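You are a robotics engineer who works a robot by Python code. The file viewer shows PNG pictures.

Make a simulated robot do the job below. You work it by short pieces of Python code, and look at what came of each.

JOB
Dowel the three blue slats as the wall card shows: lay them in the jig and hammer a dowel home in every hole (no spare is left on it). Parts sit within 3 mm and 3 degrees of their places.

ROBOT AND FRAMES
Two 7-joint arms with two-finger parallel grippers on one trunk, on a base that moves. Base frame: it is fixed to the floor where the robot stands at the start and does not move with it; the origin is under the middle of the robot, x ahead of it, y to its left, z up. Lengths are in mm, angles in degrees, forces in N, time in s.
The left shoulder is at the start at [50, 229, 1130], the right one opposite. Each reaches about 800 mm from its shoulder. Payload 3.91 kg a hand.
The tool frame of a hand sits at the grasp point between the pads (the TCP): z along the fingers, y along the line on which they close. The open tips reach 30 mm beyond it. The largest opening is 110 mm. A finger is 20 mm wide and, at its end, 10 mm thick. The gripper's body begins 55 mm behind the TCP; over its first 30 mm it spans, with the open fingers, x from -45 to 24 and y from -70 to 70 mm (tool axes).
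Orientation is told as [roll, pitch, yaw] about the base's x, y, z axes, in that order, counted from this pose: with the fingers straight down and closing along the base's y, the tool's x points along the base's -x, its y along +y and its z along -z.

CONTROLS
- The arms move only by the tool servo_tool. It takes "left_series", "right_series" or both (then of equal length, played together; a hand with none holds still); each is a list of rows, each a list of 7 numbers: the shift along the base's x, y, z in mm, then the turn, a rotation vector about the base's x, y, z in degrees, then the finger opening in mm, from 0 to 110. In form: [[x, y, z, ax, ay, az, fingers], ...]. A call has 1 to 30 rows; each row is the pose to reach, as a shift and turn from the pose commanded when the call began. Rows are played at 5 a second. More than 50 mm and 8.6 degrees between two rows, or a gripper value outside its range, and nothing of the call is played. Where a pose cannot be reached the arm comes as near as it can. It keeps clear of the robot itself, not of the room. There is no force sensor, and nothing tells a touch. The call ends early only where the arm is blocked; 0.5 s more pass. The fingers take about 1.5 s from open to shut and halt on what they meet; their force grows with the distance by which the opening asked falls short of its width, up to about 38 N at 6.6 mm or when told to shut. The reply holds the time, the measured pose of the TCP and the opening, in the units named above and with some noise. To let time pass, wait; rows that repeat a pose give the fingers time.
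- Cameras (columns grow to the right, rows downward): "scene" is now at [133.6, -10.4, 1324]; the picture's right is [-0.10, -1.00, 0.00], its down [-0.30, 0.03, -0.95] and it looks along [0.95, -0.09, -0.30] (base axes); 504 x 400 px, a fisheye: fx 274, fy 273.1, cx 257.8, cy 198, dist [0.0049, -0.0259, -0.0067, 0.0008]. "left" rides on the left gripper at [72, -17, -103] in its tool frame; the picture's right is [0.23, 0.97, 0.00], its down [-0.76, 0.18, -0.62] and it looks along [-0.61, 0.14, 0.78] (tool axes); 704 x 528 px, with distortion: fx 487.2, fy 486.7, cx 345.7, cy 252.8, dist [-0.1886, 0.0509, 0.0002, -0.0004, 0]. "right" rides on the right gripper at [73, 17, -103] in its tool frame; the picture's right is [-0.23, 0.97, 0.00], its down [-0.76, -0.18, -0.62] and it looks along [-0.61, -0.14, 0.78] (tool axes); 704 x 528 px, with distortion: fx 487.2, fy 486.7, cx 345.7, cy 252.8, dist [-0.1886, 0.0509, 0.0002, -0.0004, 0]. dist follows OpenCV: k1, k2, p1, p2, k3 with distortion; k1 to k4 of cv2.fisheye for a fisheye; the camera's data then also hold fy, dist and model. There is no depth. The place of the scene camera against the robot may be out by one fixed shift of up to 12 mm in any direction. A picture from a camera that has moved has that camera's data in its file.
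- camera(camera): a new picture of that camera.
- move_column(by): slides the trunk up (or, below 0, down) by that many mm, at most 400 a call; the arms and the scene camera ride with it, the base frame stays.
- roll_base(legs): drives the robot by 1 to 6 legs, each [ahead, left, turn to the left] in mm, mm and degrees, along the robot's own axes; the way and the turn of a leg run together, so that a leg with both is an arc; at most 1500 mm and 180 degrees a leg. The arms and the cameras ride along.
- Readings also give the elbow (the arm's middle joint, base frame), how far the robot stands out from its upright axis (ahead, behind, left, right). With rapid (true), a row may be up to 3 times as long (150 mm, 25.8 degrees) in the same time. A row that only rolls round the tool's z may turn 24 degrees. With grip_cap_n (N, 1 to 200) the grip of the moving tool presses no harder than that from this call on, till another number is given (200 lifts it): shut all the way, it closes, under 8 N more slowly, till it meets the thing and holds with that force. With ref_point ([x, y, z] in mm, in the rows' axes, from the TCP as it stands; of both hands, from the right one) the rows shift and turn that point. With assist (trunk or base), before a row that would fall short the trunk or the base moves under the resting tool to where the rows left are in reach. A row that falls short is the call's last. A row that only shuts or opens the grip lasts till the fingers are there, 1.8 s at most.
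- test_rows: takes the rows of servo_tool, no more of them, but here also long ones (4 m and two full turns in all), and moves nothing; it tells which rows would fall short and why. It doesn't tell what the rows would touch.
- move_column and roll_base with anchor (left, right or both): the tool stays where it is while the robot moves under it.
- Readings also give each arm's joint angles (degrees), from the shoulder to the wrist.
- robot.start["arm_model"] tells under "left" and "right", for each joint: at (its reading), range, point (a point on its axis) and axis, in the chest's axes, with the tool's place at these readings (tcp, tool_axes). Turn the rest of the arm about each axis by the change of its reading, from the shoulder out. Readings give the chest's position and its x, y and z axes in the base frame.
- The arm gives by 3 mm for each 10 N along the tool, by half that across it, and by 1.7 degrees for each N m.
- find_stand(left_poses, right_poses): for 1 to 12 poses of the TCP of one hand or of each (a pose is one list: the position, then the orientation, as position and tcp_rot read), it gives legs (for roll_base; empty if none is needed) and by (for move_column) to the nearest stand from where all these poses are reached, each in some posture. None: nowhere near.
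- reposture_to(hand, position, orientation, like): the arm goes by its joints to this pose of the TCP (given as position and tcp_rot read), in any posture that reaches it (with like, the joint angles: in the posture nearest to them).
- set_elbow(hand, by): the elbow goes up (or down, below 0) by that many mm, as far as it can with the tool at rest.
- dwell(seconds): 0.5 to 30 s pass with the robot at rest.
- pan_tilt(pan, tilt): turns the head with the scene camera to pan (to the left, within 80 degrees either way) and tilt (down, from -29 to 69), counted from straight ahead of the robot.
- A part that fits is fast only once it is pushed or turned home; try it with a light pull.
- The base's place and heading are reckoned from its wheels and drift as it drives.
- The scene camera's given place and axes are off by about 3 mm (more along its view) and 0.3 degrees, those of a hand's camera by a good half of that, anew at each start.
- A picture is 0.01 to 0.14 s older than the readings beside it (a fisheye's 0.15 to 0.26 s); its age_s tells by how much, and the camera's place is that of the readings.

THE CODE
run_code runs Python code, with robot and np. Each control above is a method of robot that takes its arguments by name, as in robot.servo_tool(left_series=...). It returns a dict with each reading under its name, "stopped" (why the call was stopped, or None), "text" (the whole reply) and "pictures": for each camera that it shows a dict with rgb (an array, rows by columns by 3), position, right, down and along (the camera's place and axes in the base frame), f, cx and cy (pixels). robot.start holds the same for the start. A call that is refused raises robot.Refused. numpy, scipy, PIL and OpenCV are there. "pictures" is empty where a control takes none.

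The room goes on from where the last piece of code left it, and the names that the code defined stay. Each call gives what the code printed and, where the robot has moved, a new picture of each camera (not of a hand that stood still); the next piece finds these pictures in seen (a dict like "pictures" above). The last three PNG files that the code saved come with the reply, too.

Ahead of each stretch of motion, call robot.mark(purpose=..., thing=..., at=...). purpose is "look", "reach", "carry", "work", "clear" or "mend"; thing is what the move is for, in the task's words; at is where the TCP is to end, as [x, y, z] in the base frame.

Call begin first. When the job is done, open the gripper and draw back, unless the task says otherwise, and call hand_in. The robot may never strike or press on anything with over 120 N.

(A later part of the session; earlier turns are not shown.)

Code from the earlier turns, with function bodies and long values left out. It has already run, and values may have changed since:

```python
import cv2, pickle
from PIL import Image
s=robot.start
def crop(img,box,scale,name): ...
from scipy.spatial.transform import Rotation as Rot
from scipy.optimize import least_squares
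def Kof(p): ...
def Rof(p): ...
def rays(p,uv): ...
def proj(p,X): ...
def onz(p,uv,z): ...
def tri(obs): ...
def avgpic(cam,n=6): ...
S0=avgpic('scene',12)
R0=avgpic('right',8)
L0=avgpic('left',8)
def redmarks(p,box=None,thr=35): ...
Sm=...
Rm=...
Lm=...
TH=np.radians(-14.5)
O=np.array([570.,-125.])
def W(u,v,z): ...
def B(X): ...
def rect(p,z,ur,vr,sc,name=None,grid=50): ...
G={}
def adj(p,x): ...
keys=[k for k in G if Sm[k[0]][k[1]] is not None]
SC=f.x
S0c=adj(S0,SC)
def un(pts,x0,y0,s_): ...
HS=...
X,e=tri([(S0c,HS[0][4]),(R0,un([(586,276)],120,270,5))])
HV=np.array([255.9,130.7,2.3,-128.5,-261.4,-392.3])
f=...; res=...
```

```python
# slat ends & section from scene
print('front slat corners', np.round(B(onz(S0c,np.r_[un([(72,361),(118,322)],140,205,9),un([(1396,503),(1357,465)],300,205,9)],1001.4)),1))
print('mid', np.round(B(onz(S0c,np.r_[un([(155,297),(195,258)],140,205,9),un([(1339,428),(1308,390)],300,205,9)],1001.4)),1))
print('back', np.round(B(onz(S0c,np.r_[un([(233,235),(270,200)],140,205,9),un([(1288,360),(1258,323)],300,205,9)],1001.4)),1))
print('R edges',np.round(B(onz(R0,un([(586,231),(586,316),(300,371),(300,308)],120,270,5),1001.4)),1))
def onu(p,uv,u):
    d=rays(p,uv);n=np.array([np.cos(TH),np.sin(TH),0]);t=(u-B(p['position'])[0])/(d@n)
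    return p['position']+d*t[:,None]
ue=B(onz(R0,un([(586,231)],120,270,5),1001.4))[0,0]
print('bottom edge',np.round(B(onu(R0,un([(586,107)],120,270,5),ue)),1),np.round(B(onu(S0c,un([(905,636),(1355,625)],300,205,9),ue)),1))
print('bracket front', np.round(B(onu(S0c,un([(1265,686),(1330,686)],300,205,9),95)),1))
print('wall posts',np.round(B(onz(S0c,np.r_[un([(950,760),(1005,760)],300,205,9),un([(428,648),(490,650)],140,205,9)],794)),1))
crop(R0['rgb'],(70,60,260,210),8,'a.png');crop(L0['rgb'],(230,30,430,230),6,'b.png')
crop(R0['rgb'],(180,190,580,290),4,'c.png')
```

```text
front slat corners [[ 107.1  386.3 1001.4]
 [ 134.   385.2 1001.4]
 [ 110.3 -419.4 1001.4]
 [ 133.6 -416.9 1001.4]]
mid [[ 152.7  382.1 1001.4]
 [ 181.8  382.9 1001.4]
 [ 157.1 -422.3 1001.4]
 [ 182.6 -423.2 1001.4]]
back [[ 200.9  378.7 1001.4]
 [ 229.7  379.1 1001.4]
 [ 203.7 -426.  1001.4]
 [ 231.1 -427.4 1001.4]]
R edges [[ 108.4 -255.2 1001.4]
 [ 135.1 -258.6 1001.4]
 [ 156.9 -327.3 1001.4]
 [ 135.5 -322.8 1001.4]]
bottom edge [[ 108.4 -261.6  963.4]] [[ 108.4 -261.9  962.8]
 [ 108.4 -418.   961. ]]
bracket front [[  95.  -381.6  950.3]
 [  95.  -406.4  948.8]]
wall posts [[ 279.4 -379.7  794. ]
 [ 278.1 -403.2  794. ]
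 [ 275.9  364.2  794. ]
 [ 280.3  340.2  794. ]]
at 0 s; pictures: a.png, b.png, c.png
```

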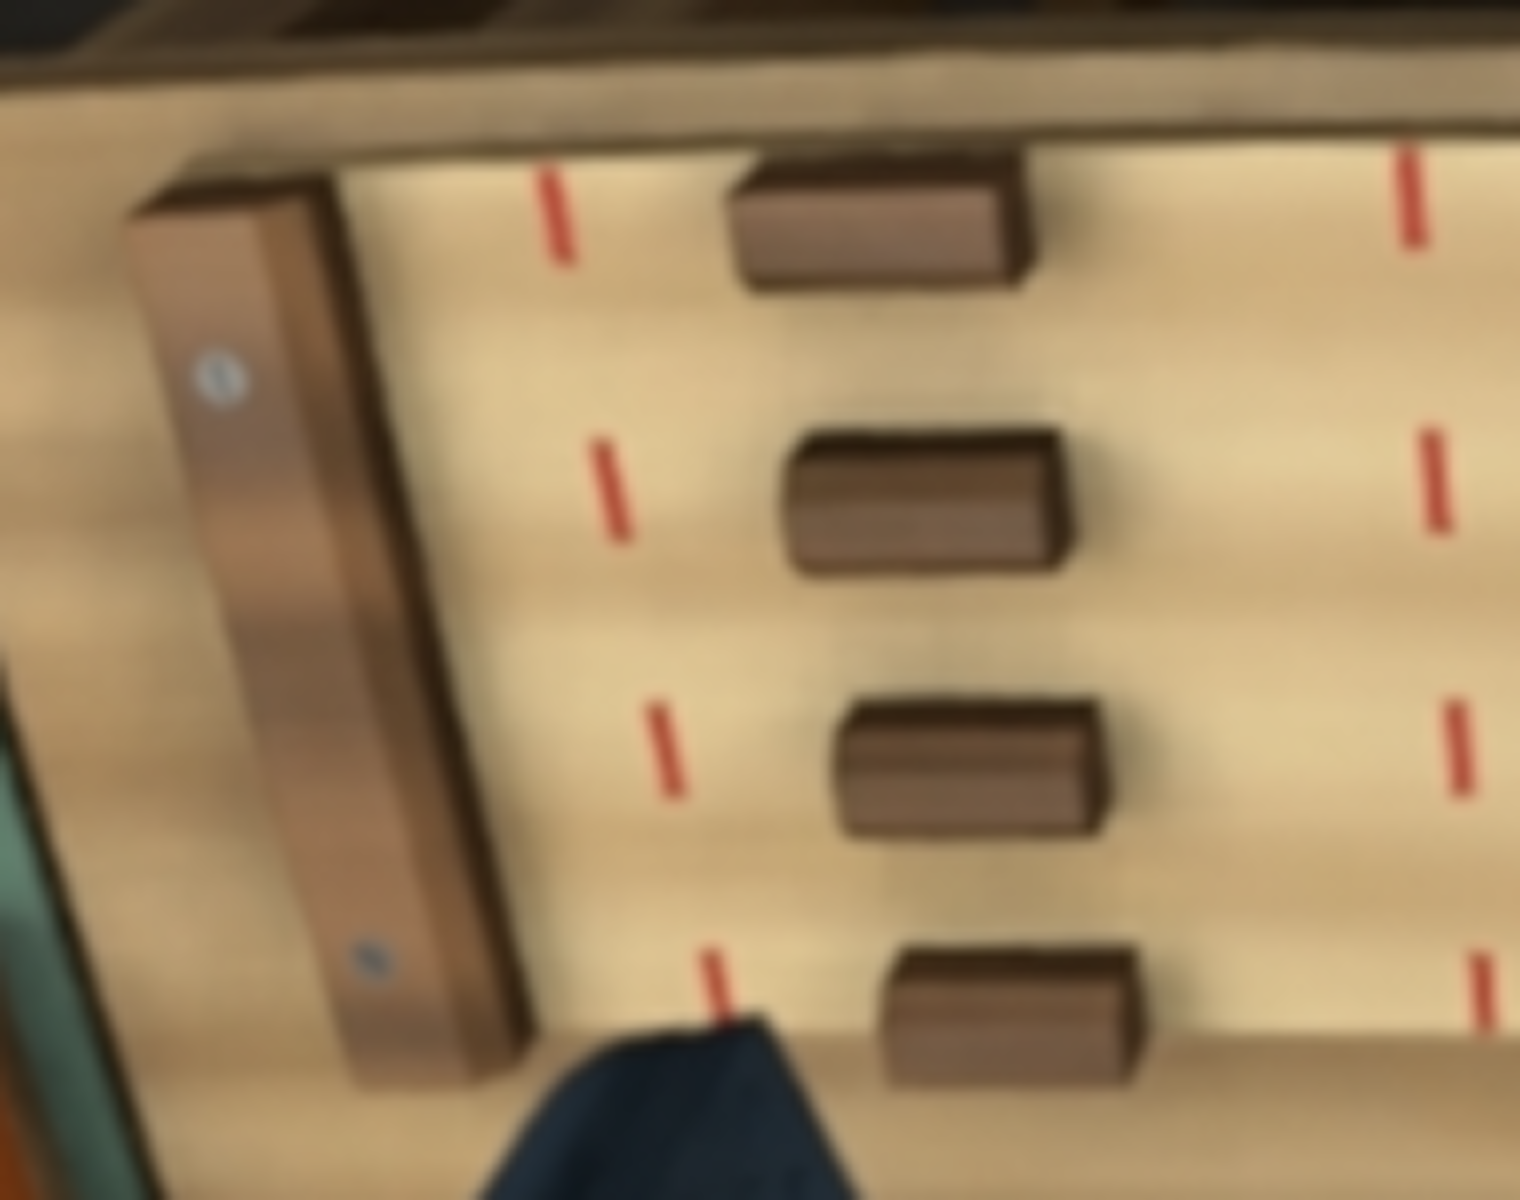

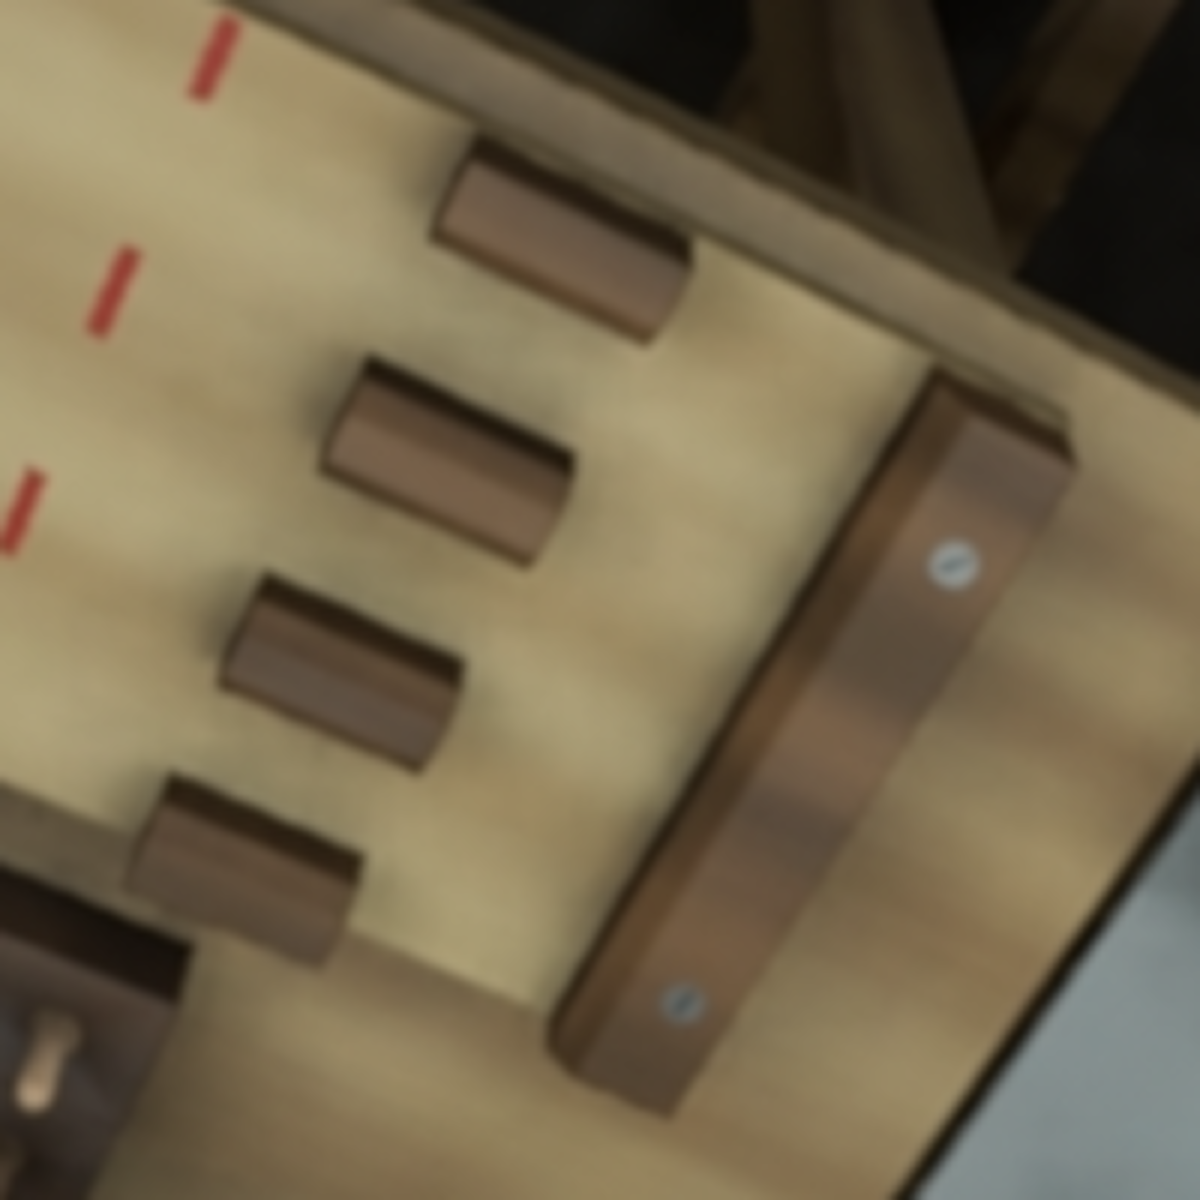

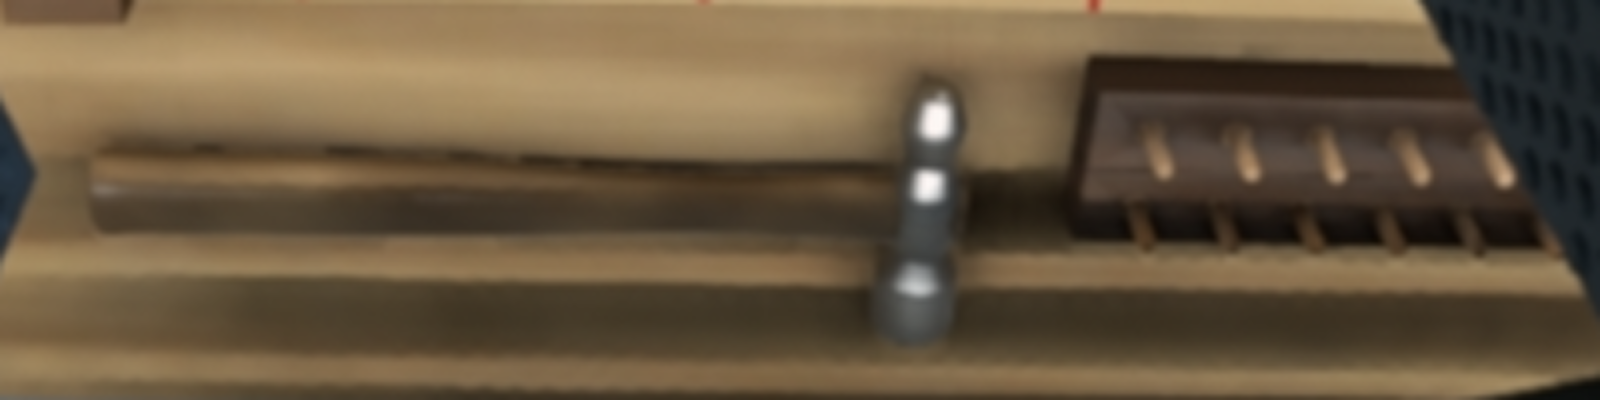

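```python
robot.mark(purpose="look",thing="the jig and the room in front of the bench",at=[502,203,1188])
r=robot.pan_tilt(pan=0,tilt=50);print(r['text'])
S1=avgpic('scene',6)
crop(S1['rgb'],(0,0,504,400),3,'a.png')
print({a:b for a,b in S1.items() if a!='rgb'})
```

```text
time_s: 1.4
left_position: [502.3, 203.5, 1187.9]
left_tcp_rot: [0.0, -0.2, 0.0]
left_width: 110.0
left_joint angles: [114.5, 32.4, -82.7, 72.3, -75.3, 115.2, -135.5]
left_elbow: [295.4, 376.1, 1243.3]
right_position: [354.3, -219.6, 1251.6]
right_tcp_rot: [0.1, 0.0, -0.1]
right_width: 109.9
right_joint angles: [-13.3, 143.4, 45.7, 96.8, 144.7, -99.2, 40.5]
right_elbow: [123.3, -402.1, 1374.8]
trunk travel left (down, up): [-350.0, 153.0]
robot x, y, heading: [-0.9, 2.6, -0.2]
stands out: [551.0, 295.0, 445.0, 477.0]
chest position: [-0.2, 0.6, 1130.8]
chest axes: [[1.0, 0.0, 0.0], [0.0, 1.0, 0.0], [0.0, 0.0, 1.0]]
head pan, tilt: [-0.1, 49.9]
{'position': array([ 1.1410e+02, -1.0000e-01,  1.2693e+03]), 'right': array([-0.001, -1.   ,  0.   ]), 'down': array([-0.765 ,  0.0008, -0.644 ]), 'along': array([ 6.44e-01, -7.00e-04, -7.65e-01]), 'f': 274.0, 'cx': 257.8, 'cy': 198.0, 'fy': 273.1, 'dist': array([ 0.0049, -0.0259, -0.0067,  0.0008]), 'model': 'fisheye', 'age_s': 0.16, 'sd': array([1.42108547e-14, 1.38777878e-17, 0.00000000e+00])}
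at 1 s; pictures: scene, a.png
```

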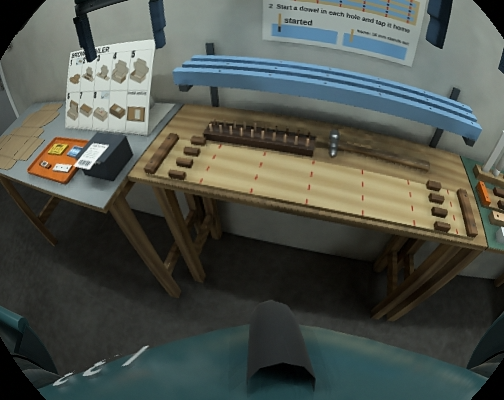

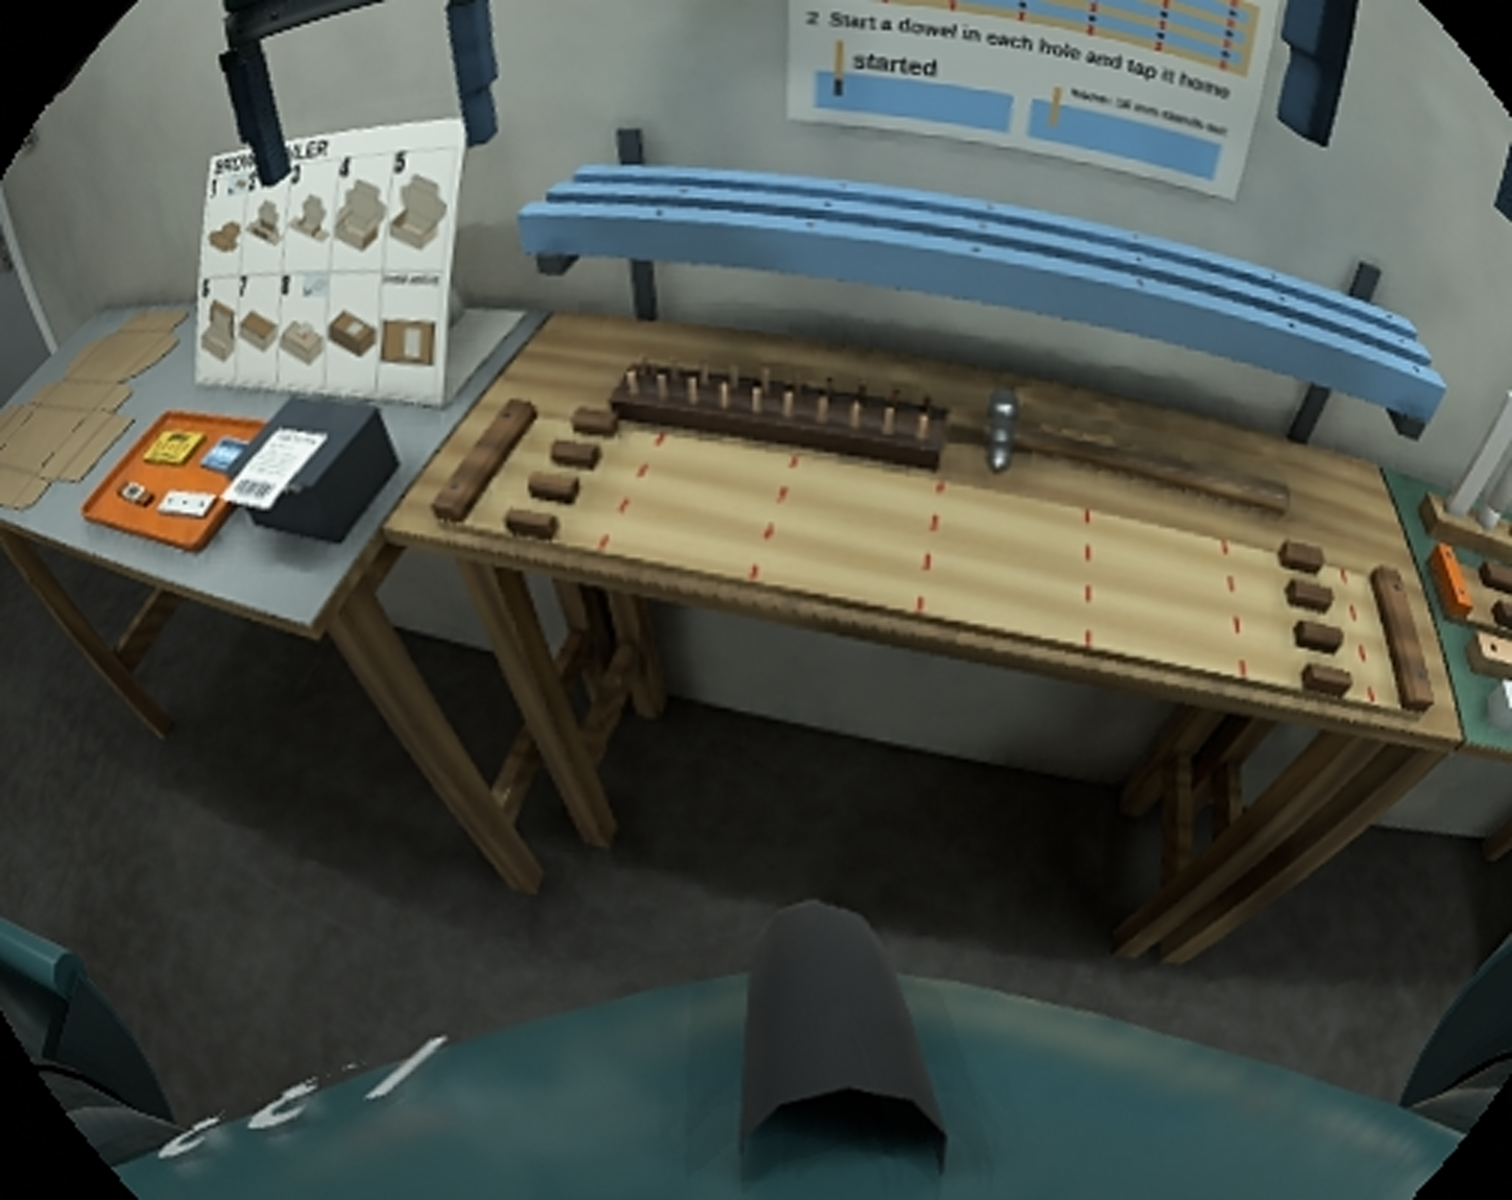

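```python
S1c=adj(S1,SC)
print(np.round(B(onz(S1c,un([(535,893),(608,846),(1120,955),(1165,962),(670,695),(1120,782),(815,900)],0,0,3),0))))
print('table corner',np.round(B(onz(S1c,un([(318,632),(388,533),(1455,745)],0,0,3),794))))
AM=robot.start['arm_model']
def fk(h,q,full=False):
    m=AM[h];T=np.eye(4);pts=[];ax=[]
    for i in range(7):
        a=np.array(m['axis'][i]);a=a/np.linalg.norm(a);p=np.array(m['point'][i])
        pts.append(T[:3,:3]@p+T[:3,3]);ax.append(T[:3,:3]@a)
        Rr=Rot.from_rotvec(a*np.radians(q[i]-m['at'][i])).as_matrix()
        Ti=np.eye(4);Ti[:3,:3]=Rr;Ti[:3,3]=p-Rr@p;T=T@Ti
    P=T[:3,:3]@np.array(m['tcp'])+T[:3,3];Rt=T[:3,:3]@np.array(m['tool_axes']).T
    return (P,Rt,np.array(pts),np.array(ax)) if full else (P,Rt)
R00=np.diag([-1.,1,-1])
def Rrpy(rpy): return Rot.from_euler('xyz',rpy,degrees=True).as_matrix()@R00
def rpyof(Rt): return Rot.from_matrix(Rt@R00.T).as_euler('xyz',degrees=True)
def RB(yaw=0,pitch=0,roll=0):  # orientation told in bench axes
    return Rot.from_euler('z',TH).as_matrix()@Rrpy([roll,pitch,yaw])
def pose(u,v,z,Rt): return [float(x) for x in W(u,v,z)]+[float(x) for x in rpyof(Rt)]
for sl,sr in ((90,-90),(-90,90)):
    lp=[pose(218,200,1010,RB(sl)),pose(218,200,1070,RB(sl)),pose(-46,200,850,RB(sl)),pose(-46,256,880,RB(0)),pose(140,300,870,RB(0)),pose(44,2,880,RB(0))]
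    rp=[pose(218,-240,1010,RB(sr)),pose(218,-240,1070,RB(sr)),pose(-46,-240,850,RB(sr)),pose(-46,-392,880,RB(0)),pose(140,150,870,RB(0)),pose(44,-128,880,RB(0))]
    print(robot.find_stand(left_poses=lp,right_poses=rp))
```

```text
[[-152.  497.    0.]
 [ -34.  408.    0.]
 [ -38. -460.    0.]
 [ -41. -544.    0.]
 [ 283.  403.    0.]
 [ 292. -441.    0.]
 [ -36.   55.    0.]]
table corner [[-210.  461.  794.]
 [ -95.  459.  794.]
 [ -97. -495.  794.]]
{'stopped': None, 'text': 'legs: [[300.0, 0.0, 0.0], [0.0, 0.0, -15.0]]\nby: 100.0', 'legs': [[300.0, 0.0, 0.0], [0.0, 0.0, -15.0]], 'by': 100.0, 'pictures': {}}
{'stopped': None, 'text': 'legs: [[300.0, 0.0, 0.0], [0.0, 0.0, -15.0]]\nby: 100.0', 'legs': [[300.0, 0.0, 0.0], [0.0, 0.0, -15.0]], 'by': 100.0, 'pictures': {}}
at 1 s; pictures: scene
```

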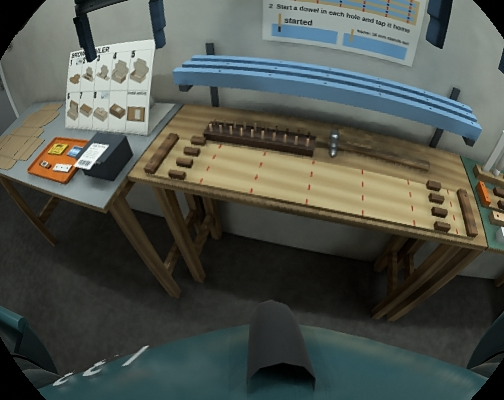

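```python
def ik(h,P,Rt,q0,w=0.02,lim=0):
    rg=np.array(AM[h]['range']);lo=rg[:,0]+lim;hi=rg[:,1]-lim
    q0=np.clip(q0,lo+1e-3,hi-1e-3)
    def res(q):
        p,R_=fk(h,q);return np.r_[p-P,np.degrees(Rot.from_matrix(R_@Rt.T).as_rotvec())*5,w*(q-q0)]
    def jac(q):
        p,R_,pts,ax=fk(h,q,True)
        return np.r_[np.cross(ax,p-pts).T*np.pi/180,ax.T*5,w*np.eye(7)]
    f=least_squares(res,q0,jac,bounds=(lo,hi),max_nfev=60)
    return f.x,np.linalg.norm(f.fun[:6])
qL=np.array(s['left_joint angles']);qR=np.array(s['right_joint angles'])
def chain(h,q,poses,stand,n=4,verbose=True):
    # poses: (u,v,z,R in bench axes); stand=(u,v,zchest)
    P0,R0_=fk(h,q)
    for (u,v,z,Rb) in poses:
        P1=np.array([u,v,z])-stand
        rv=Rot.from_matrix(Rb@R0_.T).as_rotvec()
        for t in np.linspace(0,1,n+1)[1:]:
            q,e=ik(h,P0+(P1-P0)*t,Rot.from_rotvec(rv*t).as_matrix()@R0_,q,lim=2)
        P0,R0_=P1,Rb
        if verbose: print(h,(u,v,z),np.round(q),'err %.1f'%e,'elbow',np.round(fk(h,q,True)[2][3]+stand))
    return q
Y=lambda yaw,pitch=0,roll=0: Rrpy([roll,pitch,yaw])
st=np.array([-370,0,1130.8])
for sl in (90,-90):
    print(sl)
    chain('left',qL,[(122,220,1070,Y(sl)),(218,220,1010,Y(sl)),(-46,220,850,Y(sl)),(140,300,870,Y(0)),(-46,256,880,Y(0)),(44,2,880,Y(0))],st)
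    chain('right',qR,[(122,-260,1070,Y(-sl)),(218,-260,1010,Y(-sl)),(-46,-260,850,Y(-sl)),(140,150,870,Y(0)),(-46,-392,880,Y(0)),(44,-128,880,Y(0))],st)
crop(S0['rgb'],(370,60,504,245),6,'a.png');crop(S0['rgb'],(30,60,160,245),6,'b.png')
```

```text
90
left (122, 220, 1070) [108.  43. -93.  90. -76.  99. -42.] err 0.0 elbow [ -91.  425. 1206.]
left (218, 220, 1010) [100.  30. -96.  62. -82.  93. -57.] err 0.0 elbow [ -45.  365. 1179.]
left (-46, 220, 850) [  87.   61. -107.  131. -104.   76.  -18.] err 0.0 elbow [-153.  491. 1116.]
left (140, 300, 870) [  90.   51. -103.   87.  -89.   77. -144.] err 0.0 elbow [-108.  456. 1127.]
left (-46, 256, 880) [  92.   69. -106.  133.  -99.   79. -116.] err 0.0 elbow [-192.  512. 1129.]
left (44, 2, 880) [ 88.  15. -99.  97. -93.  81. -98.] err 0.0 elbow [ -16.  293. 1118.]
right (122, -260, 1070) [-40. 145.  38.  89. 130. -76. 121.] err 0.0 elbow [-139. -397. 1319.]
right (218, -260, 1010) [-64. 145.  57.  71. 116. -79. 118.] err 21.9 elbow [ -78. -393. 1237.]
right (-46, -260, 850) [-64. 120.  39. 131.  81. -61. 157.] err 0.0 elbow [-166. -492. 1189.]
right (140, 150, 870) [-64. 145.  60. 115. 102. -45.  73.] err 270.7 elbow [ -78. -393. 1237.]
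right (-46, -392, 880) [-54.  90.  42. 123.  83. -80.  34.] err 0.0 elbow [-302. -539. 1125.]
right (44, -128, 880) [-64. 145.  49. 115. 100. -56.  70.] err 30.7 elbow [ -78. -394. 1234.]
-90
left (122, 220, 1070) [  92.   39.  -68.  116.  -85.  113. -170.] err 171.4 elbow [ -66.  408. 1146.]
left (218, 220, 1010) [ 130.   25. -145.  111. -100.   44. -170.] err 195.2 elbow [ -90.  348. 1303.]
left (-46, 220, 850) [ 116.   39. -145.  137. -110.   53. -170.] err 45.8 elbow [ -91.  415. 1227.]
left (140, 300, 870) [ 103.   47. -123.   87.  -79.   68. -145.] err 0.0 elbow [-100.  444. 1170.]
left (-46, 256, 880) [ 112.   65. -128.  133.  -96.   70. -115.] err 0.0 elbow [-182.  504. 1172.]
left (44, 2, 880) [  99.   12. -112.   97.  -83.   69.  -98.] err 0.0 elbow [ -16.  278. 1173.]
right (122, -260, 1070) [-48. 139.  52.  89. 120. -84. -54.] err 0.0 elbow [-130. -422. 1282.]
right (218, -260, 1010) [-64. 145.  57.  71. 116. -79. -62.] err 21.9 elbow [ -78. -393. 1237.]
right (-46, -260, 850) [-64. 120.  39. 131.  81. -61. -23.] err 0.0 elbow [-166. -492. 1189.]
right (140, 150, 870) [-64. 145.  60. 115. 102. -45.  73.] err 270.7 elbow [ -78. -393. 1237.]
right (-46, -392, 880) [-54.  90.  42. 123.  83. -80.  34.] err 0.0 elbow [-302. -539. 1125.]
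right (44, -128, 880) [-64. 145.  49. 115. 100. -56.  70.] err 30.7 elbow [ -78. -394. 1234.]
at 1 s; pictures: a.png, b.png
```

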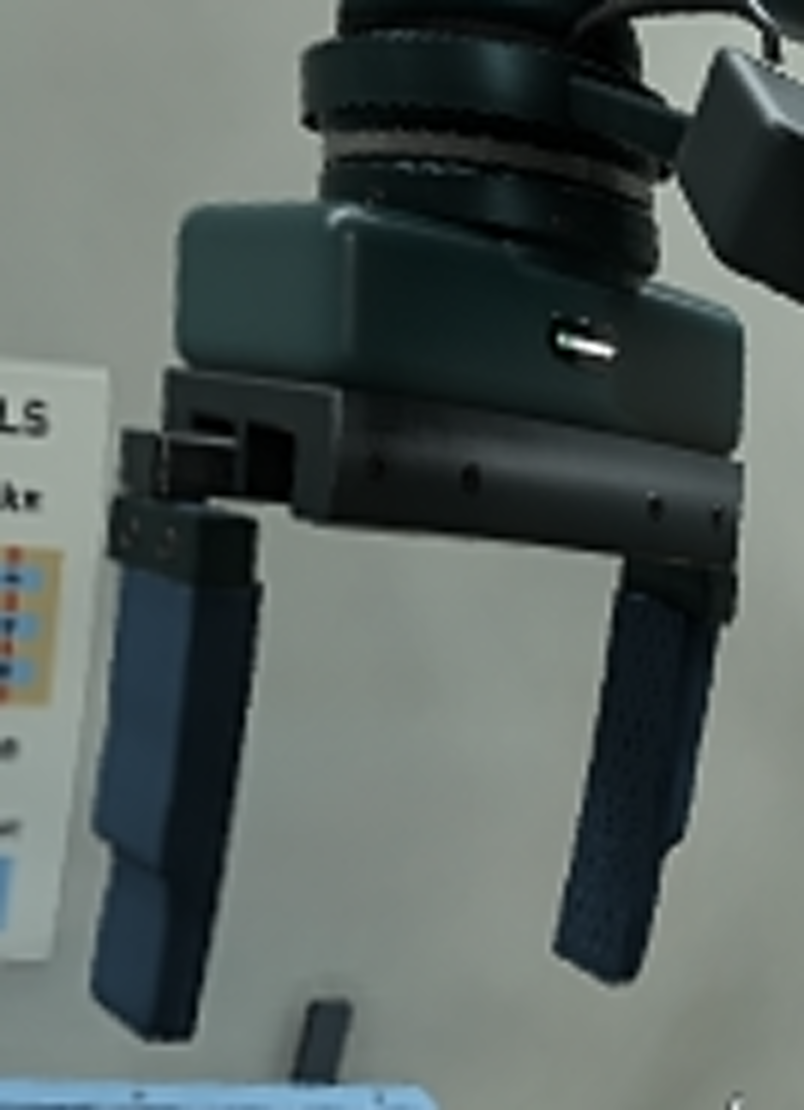

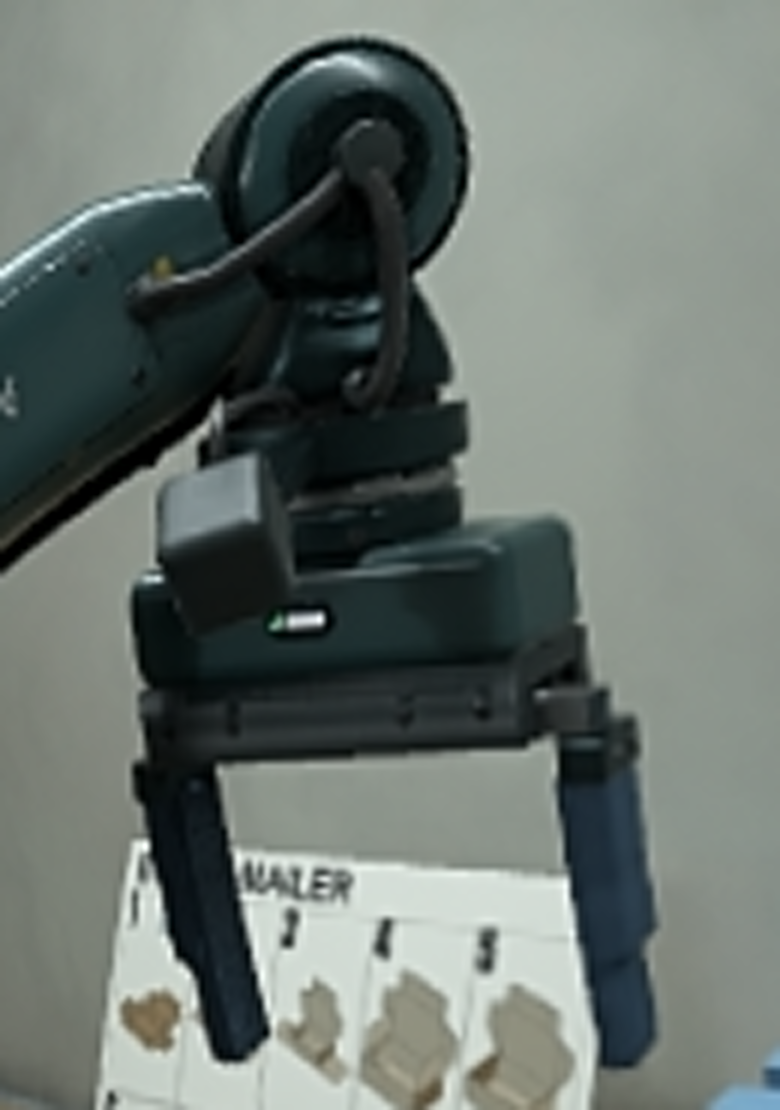

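```python
def onplane(p,uv,P0,n):
    d=rays(p,uv);n=np.array(n,float);t=((np.array(P0)-p['position'])@n)/(d@n);return p['position']+d*t[:,None]
T=np.array(s['right_position'])
print(np.round(onplane(S0c,un([(340,390),(745,460),(335,525),(742,565),(352,232),(745,315),(742,450)],370,60,6),T-[24,0,0],[1,0,0])-T))
print('finger',np.round(onplane(S0c,un([(150,1040),(195,1040),(258,590),(190,590),(160,870),(215,870)],370,60,6),T-[10,0,0],[1,0,0])-T))
T=np.array(s['left_position'])
print(np.round(onplane(S0c,un([(140,690),(525,662),(140,760),(525,745),(135,590),(500,545)],30,60,6),T-[24,0,0],[1,0,0])-T))
print('cam',np.round(onplane(S0c,un([(160,495),(255,455),(290,595),(195,632)],30,60,6),T-[85,0,0],[1,0,0])-T))
for q in ([114.5,32.4,82.7,72.3,75.3,115.2,135.5],[114.5,32.4,82.7,72.3,75.3,-115.2,135.5]):
    P,R_=fk('right',q);print(P,rpyof(R_))
```

```text
[[-24.  51.  74.]
 [-24. -60.  75.]
 [-24.  50.  54.]
 [-24. -62.  56.]
 [-24.  50.  97.]
 [-24. -57. 101.]
 [-24. -58.  77.]]
finger [[-10.  61. -31.]
 [-10.  51. -32.]
 [-10.  53.  42.]
 [-10.  66.  42.]
 [-10.  65.  -2.]
 [-10.  54.  -2.]]
[[-24.  54.  73.]
 [-24. -58.  73.]
 [-24.  58.  56.]
 [-24. -56.  54.]
 [-24.  51.  98.]
 [-24. -55.  99.]]
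cam [[-85.  -5. 123.]
 [-85. -30. 128.]
 [-85. -36. 101.]
 [-85. -11.  95.]]
[ 253.60639071 -634.26629209  -55.56862879] [ 22.62874117  12.41761341 -57.58070468]
[ 215.5202401  -620.78357992  285.88373032] [156.77941452  12.92877461  25.2488128 ]
at 1 s; pictures: none, as the robot has not moved
```

```python
st=np.array([-370,0,1130.8])
rng=np.random.default_rng(0);rg=np.array(AM['right']['range']);sols=[]
for i in range(40):
    q,e=ik('right',np.array([60,-260,1100])-st,Y(-90),rng.uniform(rg[:,0],rg[:,1]),w=0.001,lim=2)
    if e<.5: sols.append((np.round(q).astype(int).tolist(),np.round(fk('right',q,True)[2][3]+st).astype(int).tolist()))
for x in sorted(sols): print(x)
```

```text
([-64, 126, 86, 102, 109, -103, 140], [-143, -469, 1216])
([-48, 128, 64, 102, -64, 93, -44], [-162, -461, 1263])
([-44, 130, 59, 102, 118, -91, 134], [-167, -457, 1276])
([-40, 131, 54, 102, -60, 89, -47], [-171, -452, 1288])
([-36, 134, 47, 102, 124, -85, 131], [-178, -443, 1305])
([-31, 137, 40, 102, 128, -81, 128], [-185, -431, 1324])
([-27, 141, 34, 102, -48, 77, -55], [-191, -416, 1342])
([-26, 142, 32, 102, -46, 76, -56], [-193, -411, 1348])
([-26, 142, 32, 102, -46, 76, -56], [-193, -411, 1349])
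([-24, 145, 28, 102, -43, 74, -59], [-197, -399, 1360])
([99, 53, -72, 102, -78, 113, -38], [-123, -466, 1169])
([99, 53, -72, 102, -78, 113, -38], [-123, -466, 1169])
([99, 53, -72, 102, -78, 113, -38], [-123, -466, 1169])
([99, 53, -72, 102, -78, 113, -38], [-123, -466, 1169])
([99, 53, -72, 102, 102, -113, 142], [-123, -466, 1169])
([99, 53, -72, 102, 102, -113, 142], [-123, -466, 1169])
([103, 54, -77, 102, 103, -111, 142], [-127, -468, 1180])
([105, 54, -80, 102, -76, 110, -38], [-130, -468, 1185])
([105, 54, -80, 102, 104, -110, 142], [-130, -468, 1185])
([140, 49, -127, 102, 121, -88, 133], [-172, -451, 1291])
([150, 42, -142, 102, -50, 80, -53], [-187, -426, 1331])
at 1 s; pictures: none, as the robot has not moved
```

```python
def Rham(h,f,a):
    h=np.array(h,float);f=np.array(f,float);t0=np.cross(h,f);ca,sa=np.cos(np.radians(a)),np.sin(np.radians(a))
    z=ca*t0+sa*h;x=-ca*h+sa*t0;return np.c_[x,np.cross(z,x),z]
def Ruse(phi,a): return Rham([np.cos(np.radians(phi)),np.sin(np.radians(phi)),0],[0,0,-1],a)
st=np.array([-350,10,1130.8])
q0,e=ik('right',np.array([100,-275,1130])-st,Y(-90),np.array([115,53,-95,90,105,-100,140.]),lim=2);print(q0,e)
q=chain('right',q0,[(122,-275,1011,Y(-90)),(44,-275,848,Y(-90)),(218,-275,1060,Y(-90)),(218,-275,1011,Y(-90)),(-46,-275,848,Y(-90)),(145,30,870,Y(0)),(-46,-392,880,Y(0)),(145,160,870,Y(0)),(44,-128,880,Y(0)),
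 (155,-130,825,Rham([0,1,0],[1,0,0],30))],st)
for st2 in (st,st+[-100,0,0]):
  print(st2)
  chain('right',q,[(100,-200,950,Rham([0,1,0],[1,0,0],30))]+[(u-70*np.cos(np.radians(ph)),v-70*np.sin(np.radians(ph)),920,Ruse(ph,30)) for u,v,ph in [(44,-392,-20),(-46,-392,-20),(-46,-392,0),(-46,-261,0),(-46,-128,10),(-46,2,20),(-46,131,30),(-46,256,40),(44,256,40)]],st2,n=6)
print('mailer',np.round(B(onz(S1c,un([(445,405),(197,385)],0,0,3),794))),np.round(B(tri([(S1c,un([(465,120)],0,0,3)),(S0c,[125,205])])[0])))
print('ham/tools',np.round(B(onz(S0c,un([(1415,365),(1430,395)],100,205,4),800))))
```

```text
[ 117.99613183   53.11384845  -93.67819597   93.80578986  108.44957498
 -107.36940635  132.98083552] 0.000928038519674613
right (122, -275, 1011) [106.  55. -99.  98. 100. -93. 132.] err 0.0 elbow [-113. -462. 1182.]
right (44, -275, 848) [  91.   64. -109.  115.   82.  -73.  142.] err 0.0 elbow [-147. -489. 1127.]
right (218, -275, 1060) [107.  38. -98.  66. 101. -98. 117.] err 0.0 elbow [ -54. -394. 1204.]
right (218, -275, 1011) [103.  40. -99.  69.  99. -93. 119.] err 0.0 elbow [ -54. -401. 1183.]
right (-46, -275, 848) [  90.   76. -111.  134.   75.  -75.  150.] err 0.0 elbow [-206. -515. 1123.]
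right (145, 30, 870) [  88.    6. -100.   73.   91.  -79.   67.] err 0.0 elbow [  10. -233. 1115.]
right (-46, -392, 880) [  93.   95. -105.  126.   82.  -80.   32.] err 0.0 elbow [-308. -529. 1125.]
right (145, 160, 870) [ 82. -21. -92.  39.  84. -85.  60.] err 0.2 elbow [ -21.  -89. 1090.]
right (44, -128, 880) [ 83.  42. -94. 115.  82. -85.  74.] err 0.0 elbow [ -57. -410. 1100.]
right (155, -130, 825) [ 69.  42. -84.  85. 100. -61. -55.] err 0.0 elbow [ -73. -413. 1046.]
[-350.    10.  1130.8]
right (100, -200, 950) [ 79.  61. -79. 104. 108. -73. -51.] err 0.0 elbow [-136. -481. 1102.]
right (np.float64(-21.778483455013586), np.float64(-368.0585899672032), 920) [-54.  47.  35. 113. 160. -46. -18.] err 0.0 elbow [-455. -453.  997.]
right (np.float64(-111.77848345501359), np.float64(-368.0585899672032), 920) [-64.  30.  45. 119. 153. -58. -17.] err 0.0 elbow [-527. -388. 1004.]
right (np.float64(-116.0), np.float64(-392.0), 920) [-60.  45.  44. 104. 156. -79. -17.] err 0.0 elbow [-475. -447. 1013.]
right (np.float64(-116.0), np.float64(-261.0), 920) [-62.  39.  33. 127. 147. -59. -16.] err 0.0 elbow [-499. -422. 1006.]
right (np.float64(-114.93654271085457), np.float64(-140.15537243668513), 920) [-49.  47.   8. 137. 135. -42. -12.] err 0.0 elbow [-445. -448.  979.]
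right (np.float64(-111.77848345501359), np.float64(-21.94141003279681), 920) [-16.  46. -31. 137. 108. -30.  10.] err 0.0 elbow [-344. -434.  911.]
right (np.float64(-106.62177826491072), np.float64(96.0), 920) [  5.  26. -50. 126.  84. -35.  32.] err 0.0 elbow [-264. -339.  847.]
right (np.float64(-99.62311101832846), np.float64(211.00486732194224), 920) [ 16.   5. -58. 106.  83. -41.  31.] err 0.0 elbow [-202. -231.  836.]
right (np.float64(-9.623111018328458), np.float64(211.00486732194224), 920) [ 25.   1. -51.  91.  96. -49.  22.] err 0.0 elbow [-157. -208.  855.]
[-450.    10.  1130.8]
right (100, -200, 950) [ 81.  45. -79.  76. 109. -79. -62.] err 0.0 elbow [-170. -426. 1099.]
right (np.float64(-21.778483455013586), np.float64(-368.0585899672032), 920) [-29.  58.  15. 102. 162. -39. -16.] err 0.0 elbow [-461. -485.  983.]
right (np.float64(-111.77848345501359), np.float64(-368.0585899672032), 920) [-52.  48.  34. 113. 160. -45. -18.] err 0.0 elbow [-547. -457.  995.]
right (np.float64(-116.0), np.float64(-392.0), 920) [-44.  60.  28.  95. 162. -70. -17.] err 0.0 elbow [-490. -492. 1012.]
right (np.float64(-116.0), np.float64(-261.0), 920) [-42.  57.  17. 118. 157. -47. -18.] err 0.0 elbow [-496. -483.  997.]
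right (np.float64(-114.93654271085457), np.float64(-140.15537243668513), 920) [-17.  58. -14. 124. 146. -35. -11.] err 0.0 elbow [-429. -481.  966.]
right (np.float64(-111.77848345501359), np.float64(-21.94141003279681), 920) [ 12.  48. -44. 122. 126. -28.   6.] err 0.0 elbow [-339. -438.  919.]
right (np.float64(-106.62177826491072), np.float64(96.0), 920) [ 30.  29. -61. 110. 115. -28.  17.] err 0.0 elbow [-253. -355.  894.]
right (np.float64(-99.62311101832846), np.float64(211.00486732194224), 920) [ 38.   8. -65.  89. 116. -36.  14.] err 0.0 elbow [-203. -243.  892.]
right (np.float64(-9.623111018328458), np.float64(211.00486732194224), 920) [ 45.  -0. -58.  67. 123. -49.   5.] err 0.0 elbow [-175. -202.  917.]
mailer [[ 84. 505. 794.]
 [ 78. 924. 794.]] [ 168.  476. 1080.]
ham/tools [[ 214. -552.  800.]
 [ 172. -547.  800.]]
at 1 s; pictures: none, as the robot has not moved
```

```python
def brief(r):
    print('t',r['time_s'],'stopped',r['stopped'])
    for h in ('left','right'):
        if h+'_position' in r:
            Rt=Rot.from_euler('z',-TH).as_matrix()@Rrpy(r[h+'_tcp_rot'])
            print(' ',h,np.round(B(r[h+'_position']),1),np.round(rpyof(Rt),1),'w',r[h+'_width'],'q',np.round(r[h+'_joint angles']).astype(int).tolist(),'elb',np.round(B(r[h+'_elbow'])))
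    print('  base',r.get('robot x, y, heading'),'chest',r.get('chest position'))
robot.mark(purpose="reach",thing="the front blue slat",at=[float(x) for x in W(122,-275,1011)])
r=robot.reposture_to(hand='right',position=[450,-285,1130],orientation=[0,0,-90],like=[118,53,-94,94,108,-107,133])
print(r['text'])
```

```text
time_s: 6.1
left_position: [502.2, 203.6, 1187.8]
left_tcp_rot: [0.0, -0.2, 0.0]
left_width: 110.0
left_joint angles: [115.0, 32.5, -83.7, 72.3, -74.6, 114.7, -135.6]
left_elbow: [294.6, 376.4, 1248.1]
right_position: [449.8, -284.5, 1131.1]
right_tcp_rot: [-0.2, -0.2, -90.1]
right_width: 109.9
right_joint angles: [115.6, 52.9, -90.4, 93.5, 107.3, -109.1, 133.6]
right_elbow: [234.1, -464.1, 1218.7]
trunk travel left (down, up): [-350.0, 153.0]
robot x, y, heading: [-0.9, 2.6, -0.2]
stands out: [550.0, 295.0, 445.0, 526.0]
chest position: [-0.3, 0.8, 1130.8]
chest axes: [[1.0, 0.0, 0.0001], [0.0, 1.0, -0.0002], [-0.0001, 0.0002, 1.0]]
head pan, tilt: [-0.1, 49.9]
at 6 s; pictures: scene, right
```

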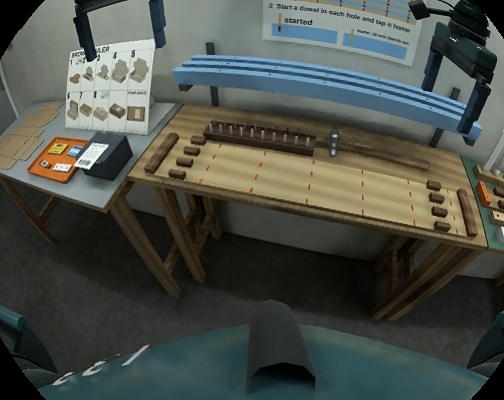

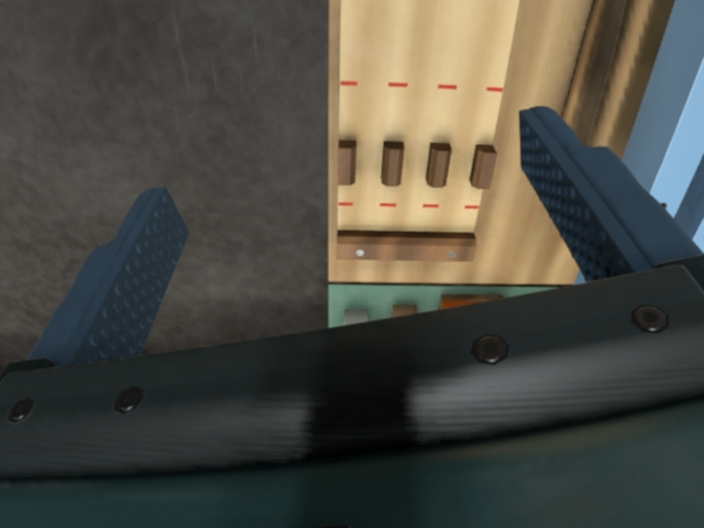

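```python
R1=avgpic('right',4);R1['rd']=r
m=redmarks(R1,(330,70,520,220));print(np.round(B(onz(R1,m,800.5)),1))
rect(R1,800.5,(-100,100),(-480,-220),5,'a.png',grid=20)
r=robot.roll_base(legs=[[237,0,-14.3]]);print(r['text']);brief(r)
```

```text
[[ -74.1 -260.   800.5]
 [ -29.5 -260.1  800.5]
 [  16.4 -260.1  800.5]
 [  60.9 -260.   800.5]
 [ -74.4 -391.3  800.5]
 [ -29.6 -391.2  800.5]
 [  16.1 -391.2  800.5]
 [  60.8 -391.2  800.5]]
time_s: 8.2
left_position: [773.0, 47.4, 1186.8]
left_tcp_rot: [-0.1, 0.0, -13.8]
left_width: 110.0
left_joint angles: [115.0, 32.5, -83.7, 72.3, -74.6, 114.7, -135.6]
left_elbow: [612.7, 268.0, 1246.8]
right_position: [604.0, -413.9, 1129.9]
right_tcp_rot: [0.1, -0.1, -103.8]
right_width: 109.9
right_joint angles: [115.6, 53.1, -90.2, 93.8, 107.1, -108.9, 133.5]
right_elbow: [348.4, -535.0, 1215.9]
trunk travel left (down, up): [-350.0, 153.0]
robot x, y, heading: [238.2, -27.0, -13.8]
stands out: [551.0, 295.0, 444.0, 527.0]
chest position: [235.5, -29.7, 1130.6]
chest axes: [[0.9709, -0.2396, -0.0002], [0.2396, 0.9709, 0.0002], [0.0002, -0.0002, 1.0]]
head pan, tilt: [-0.1, 49.9]
t 8.2 stopped None
  left [ 153.4  217.7 1186.8] [-0.1  0.   0.7] w 110.0 q [115, 32, -84, 72, -75, 115, -136] elb [ -57.  391. 1247.]
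  right [ 105.3 -271.2 1129.9] [  0.1  -0.1 -89.3] w 109.9 q [116, 53, -90, 94, 107, -109, 134] elb [-112. -452. 1216.]
  base [238.2, -27.0, -13.8] chest [235.5, -29.7, 1130.6]
at 8 s; pictures: scene, right, left, a.png
```

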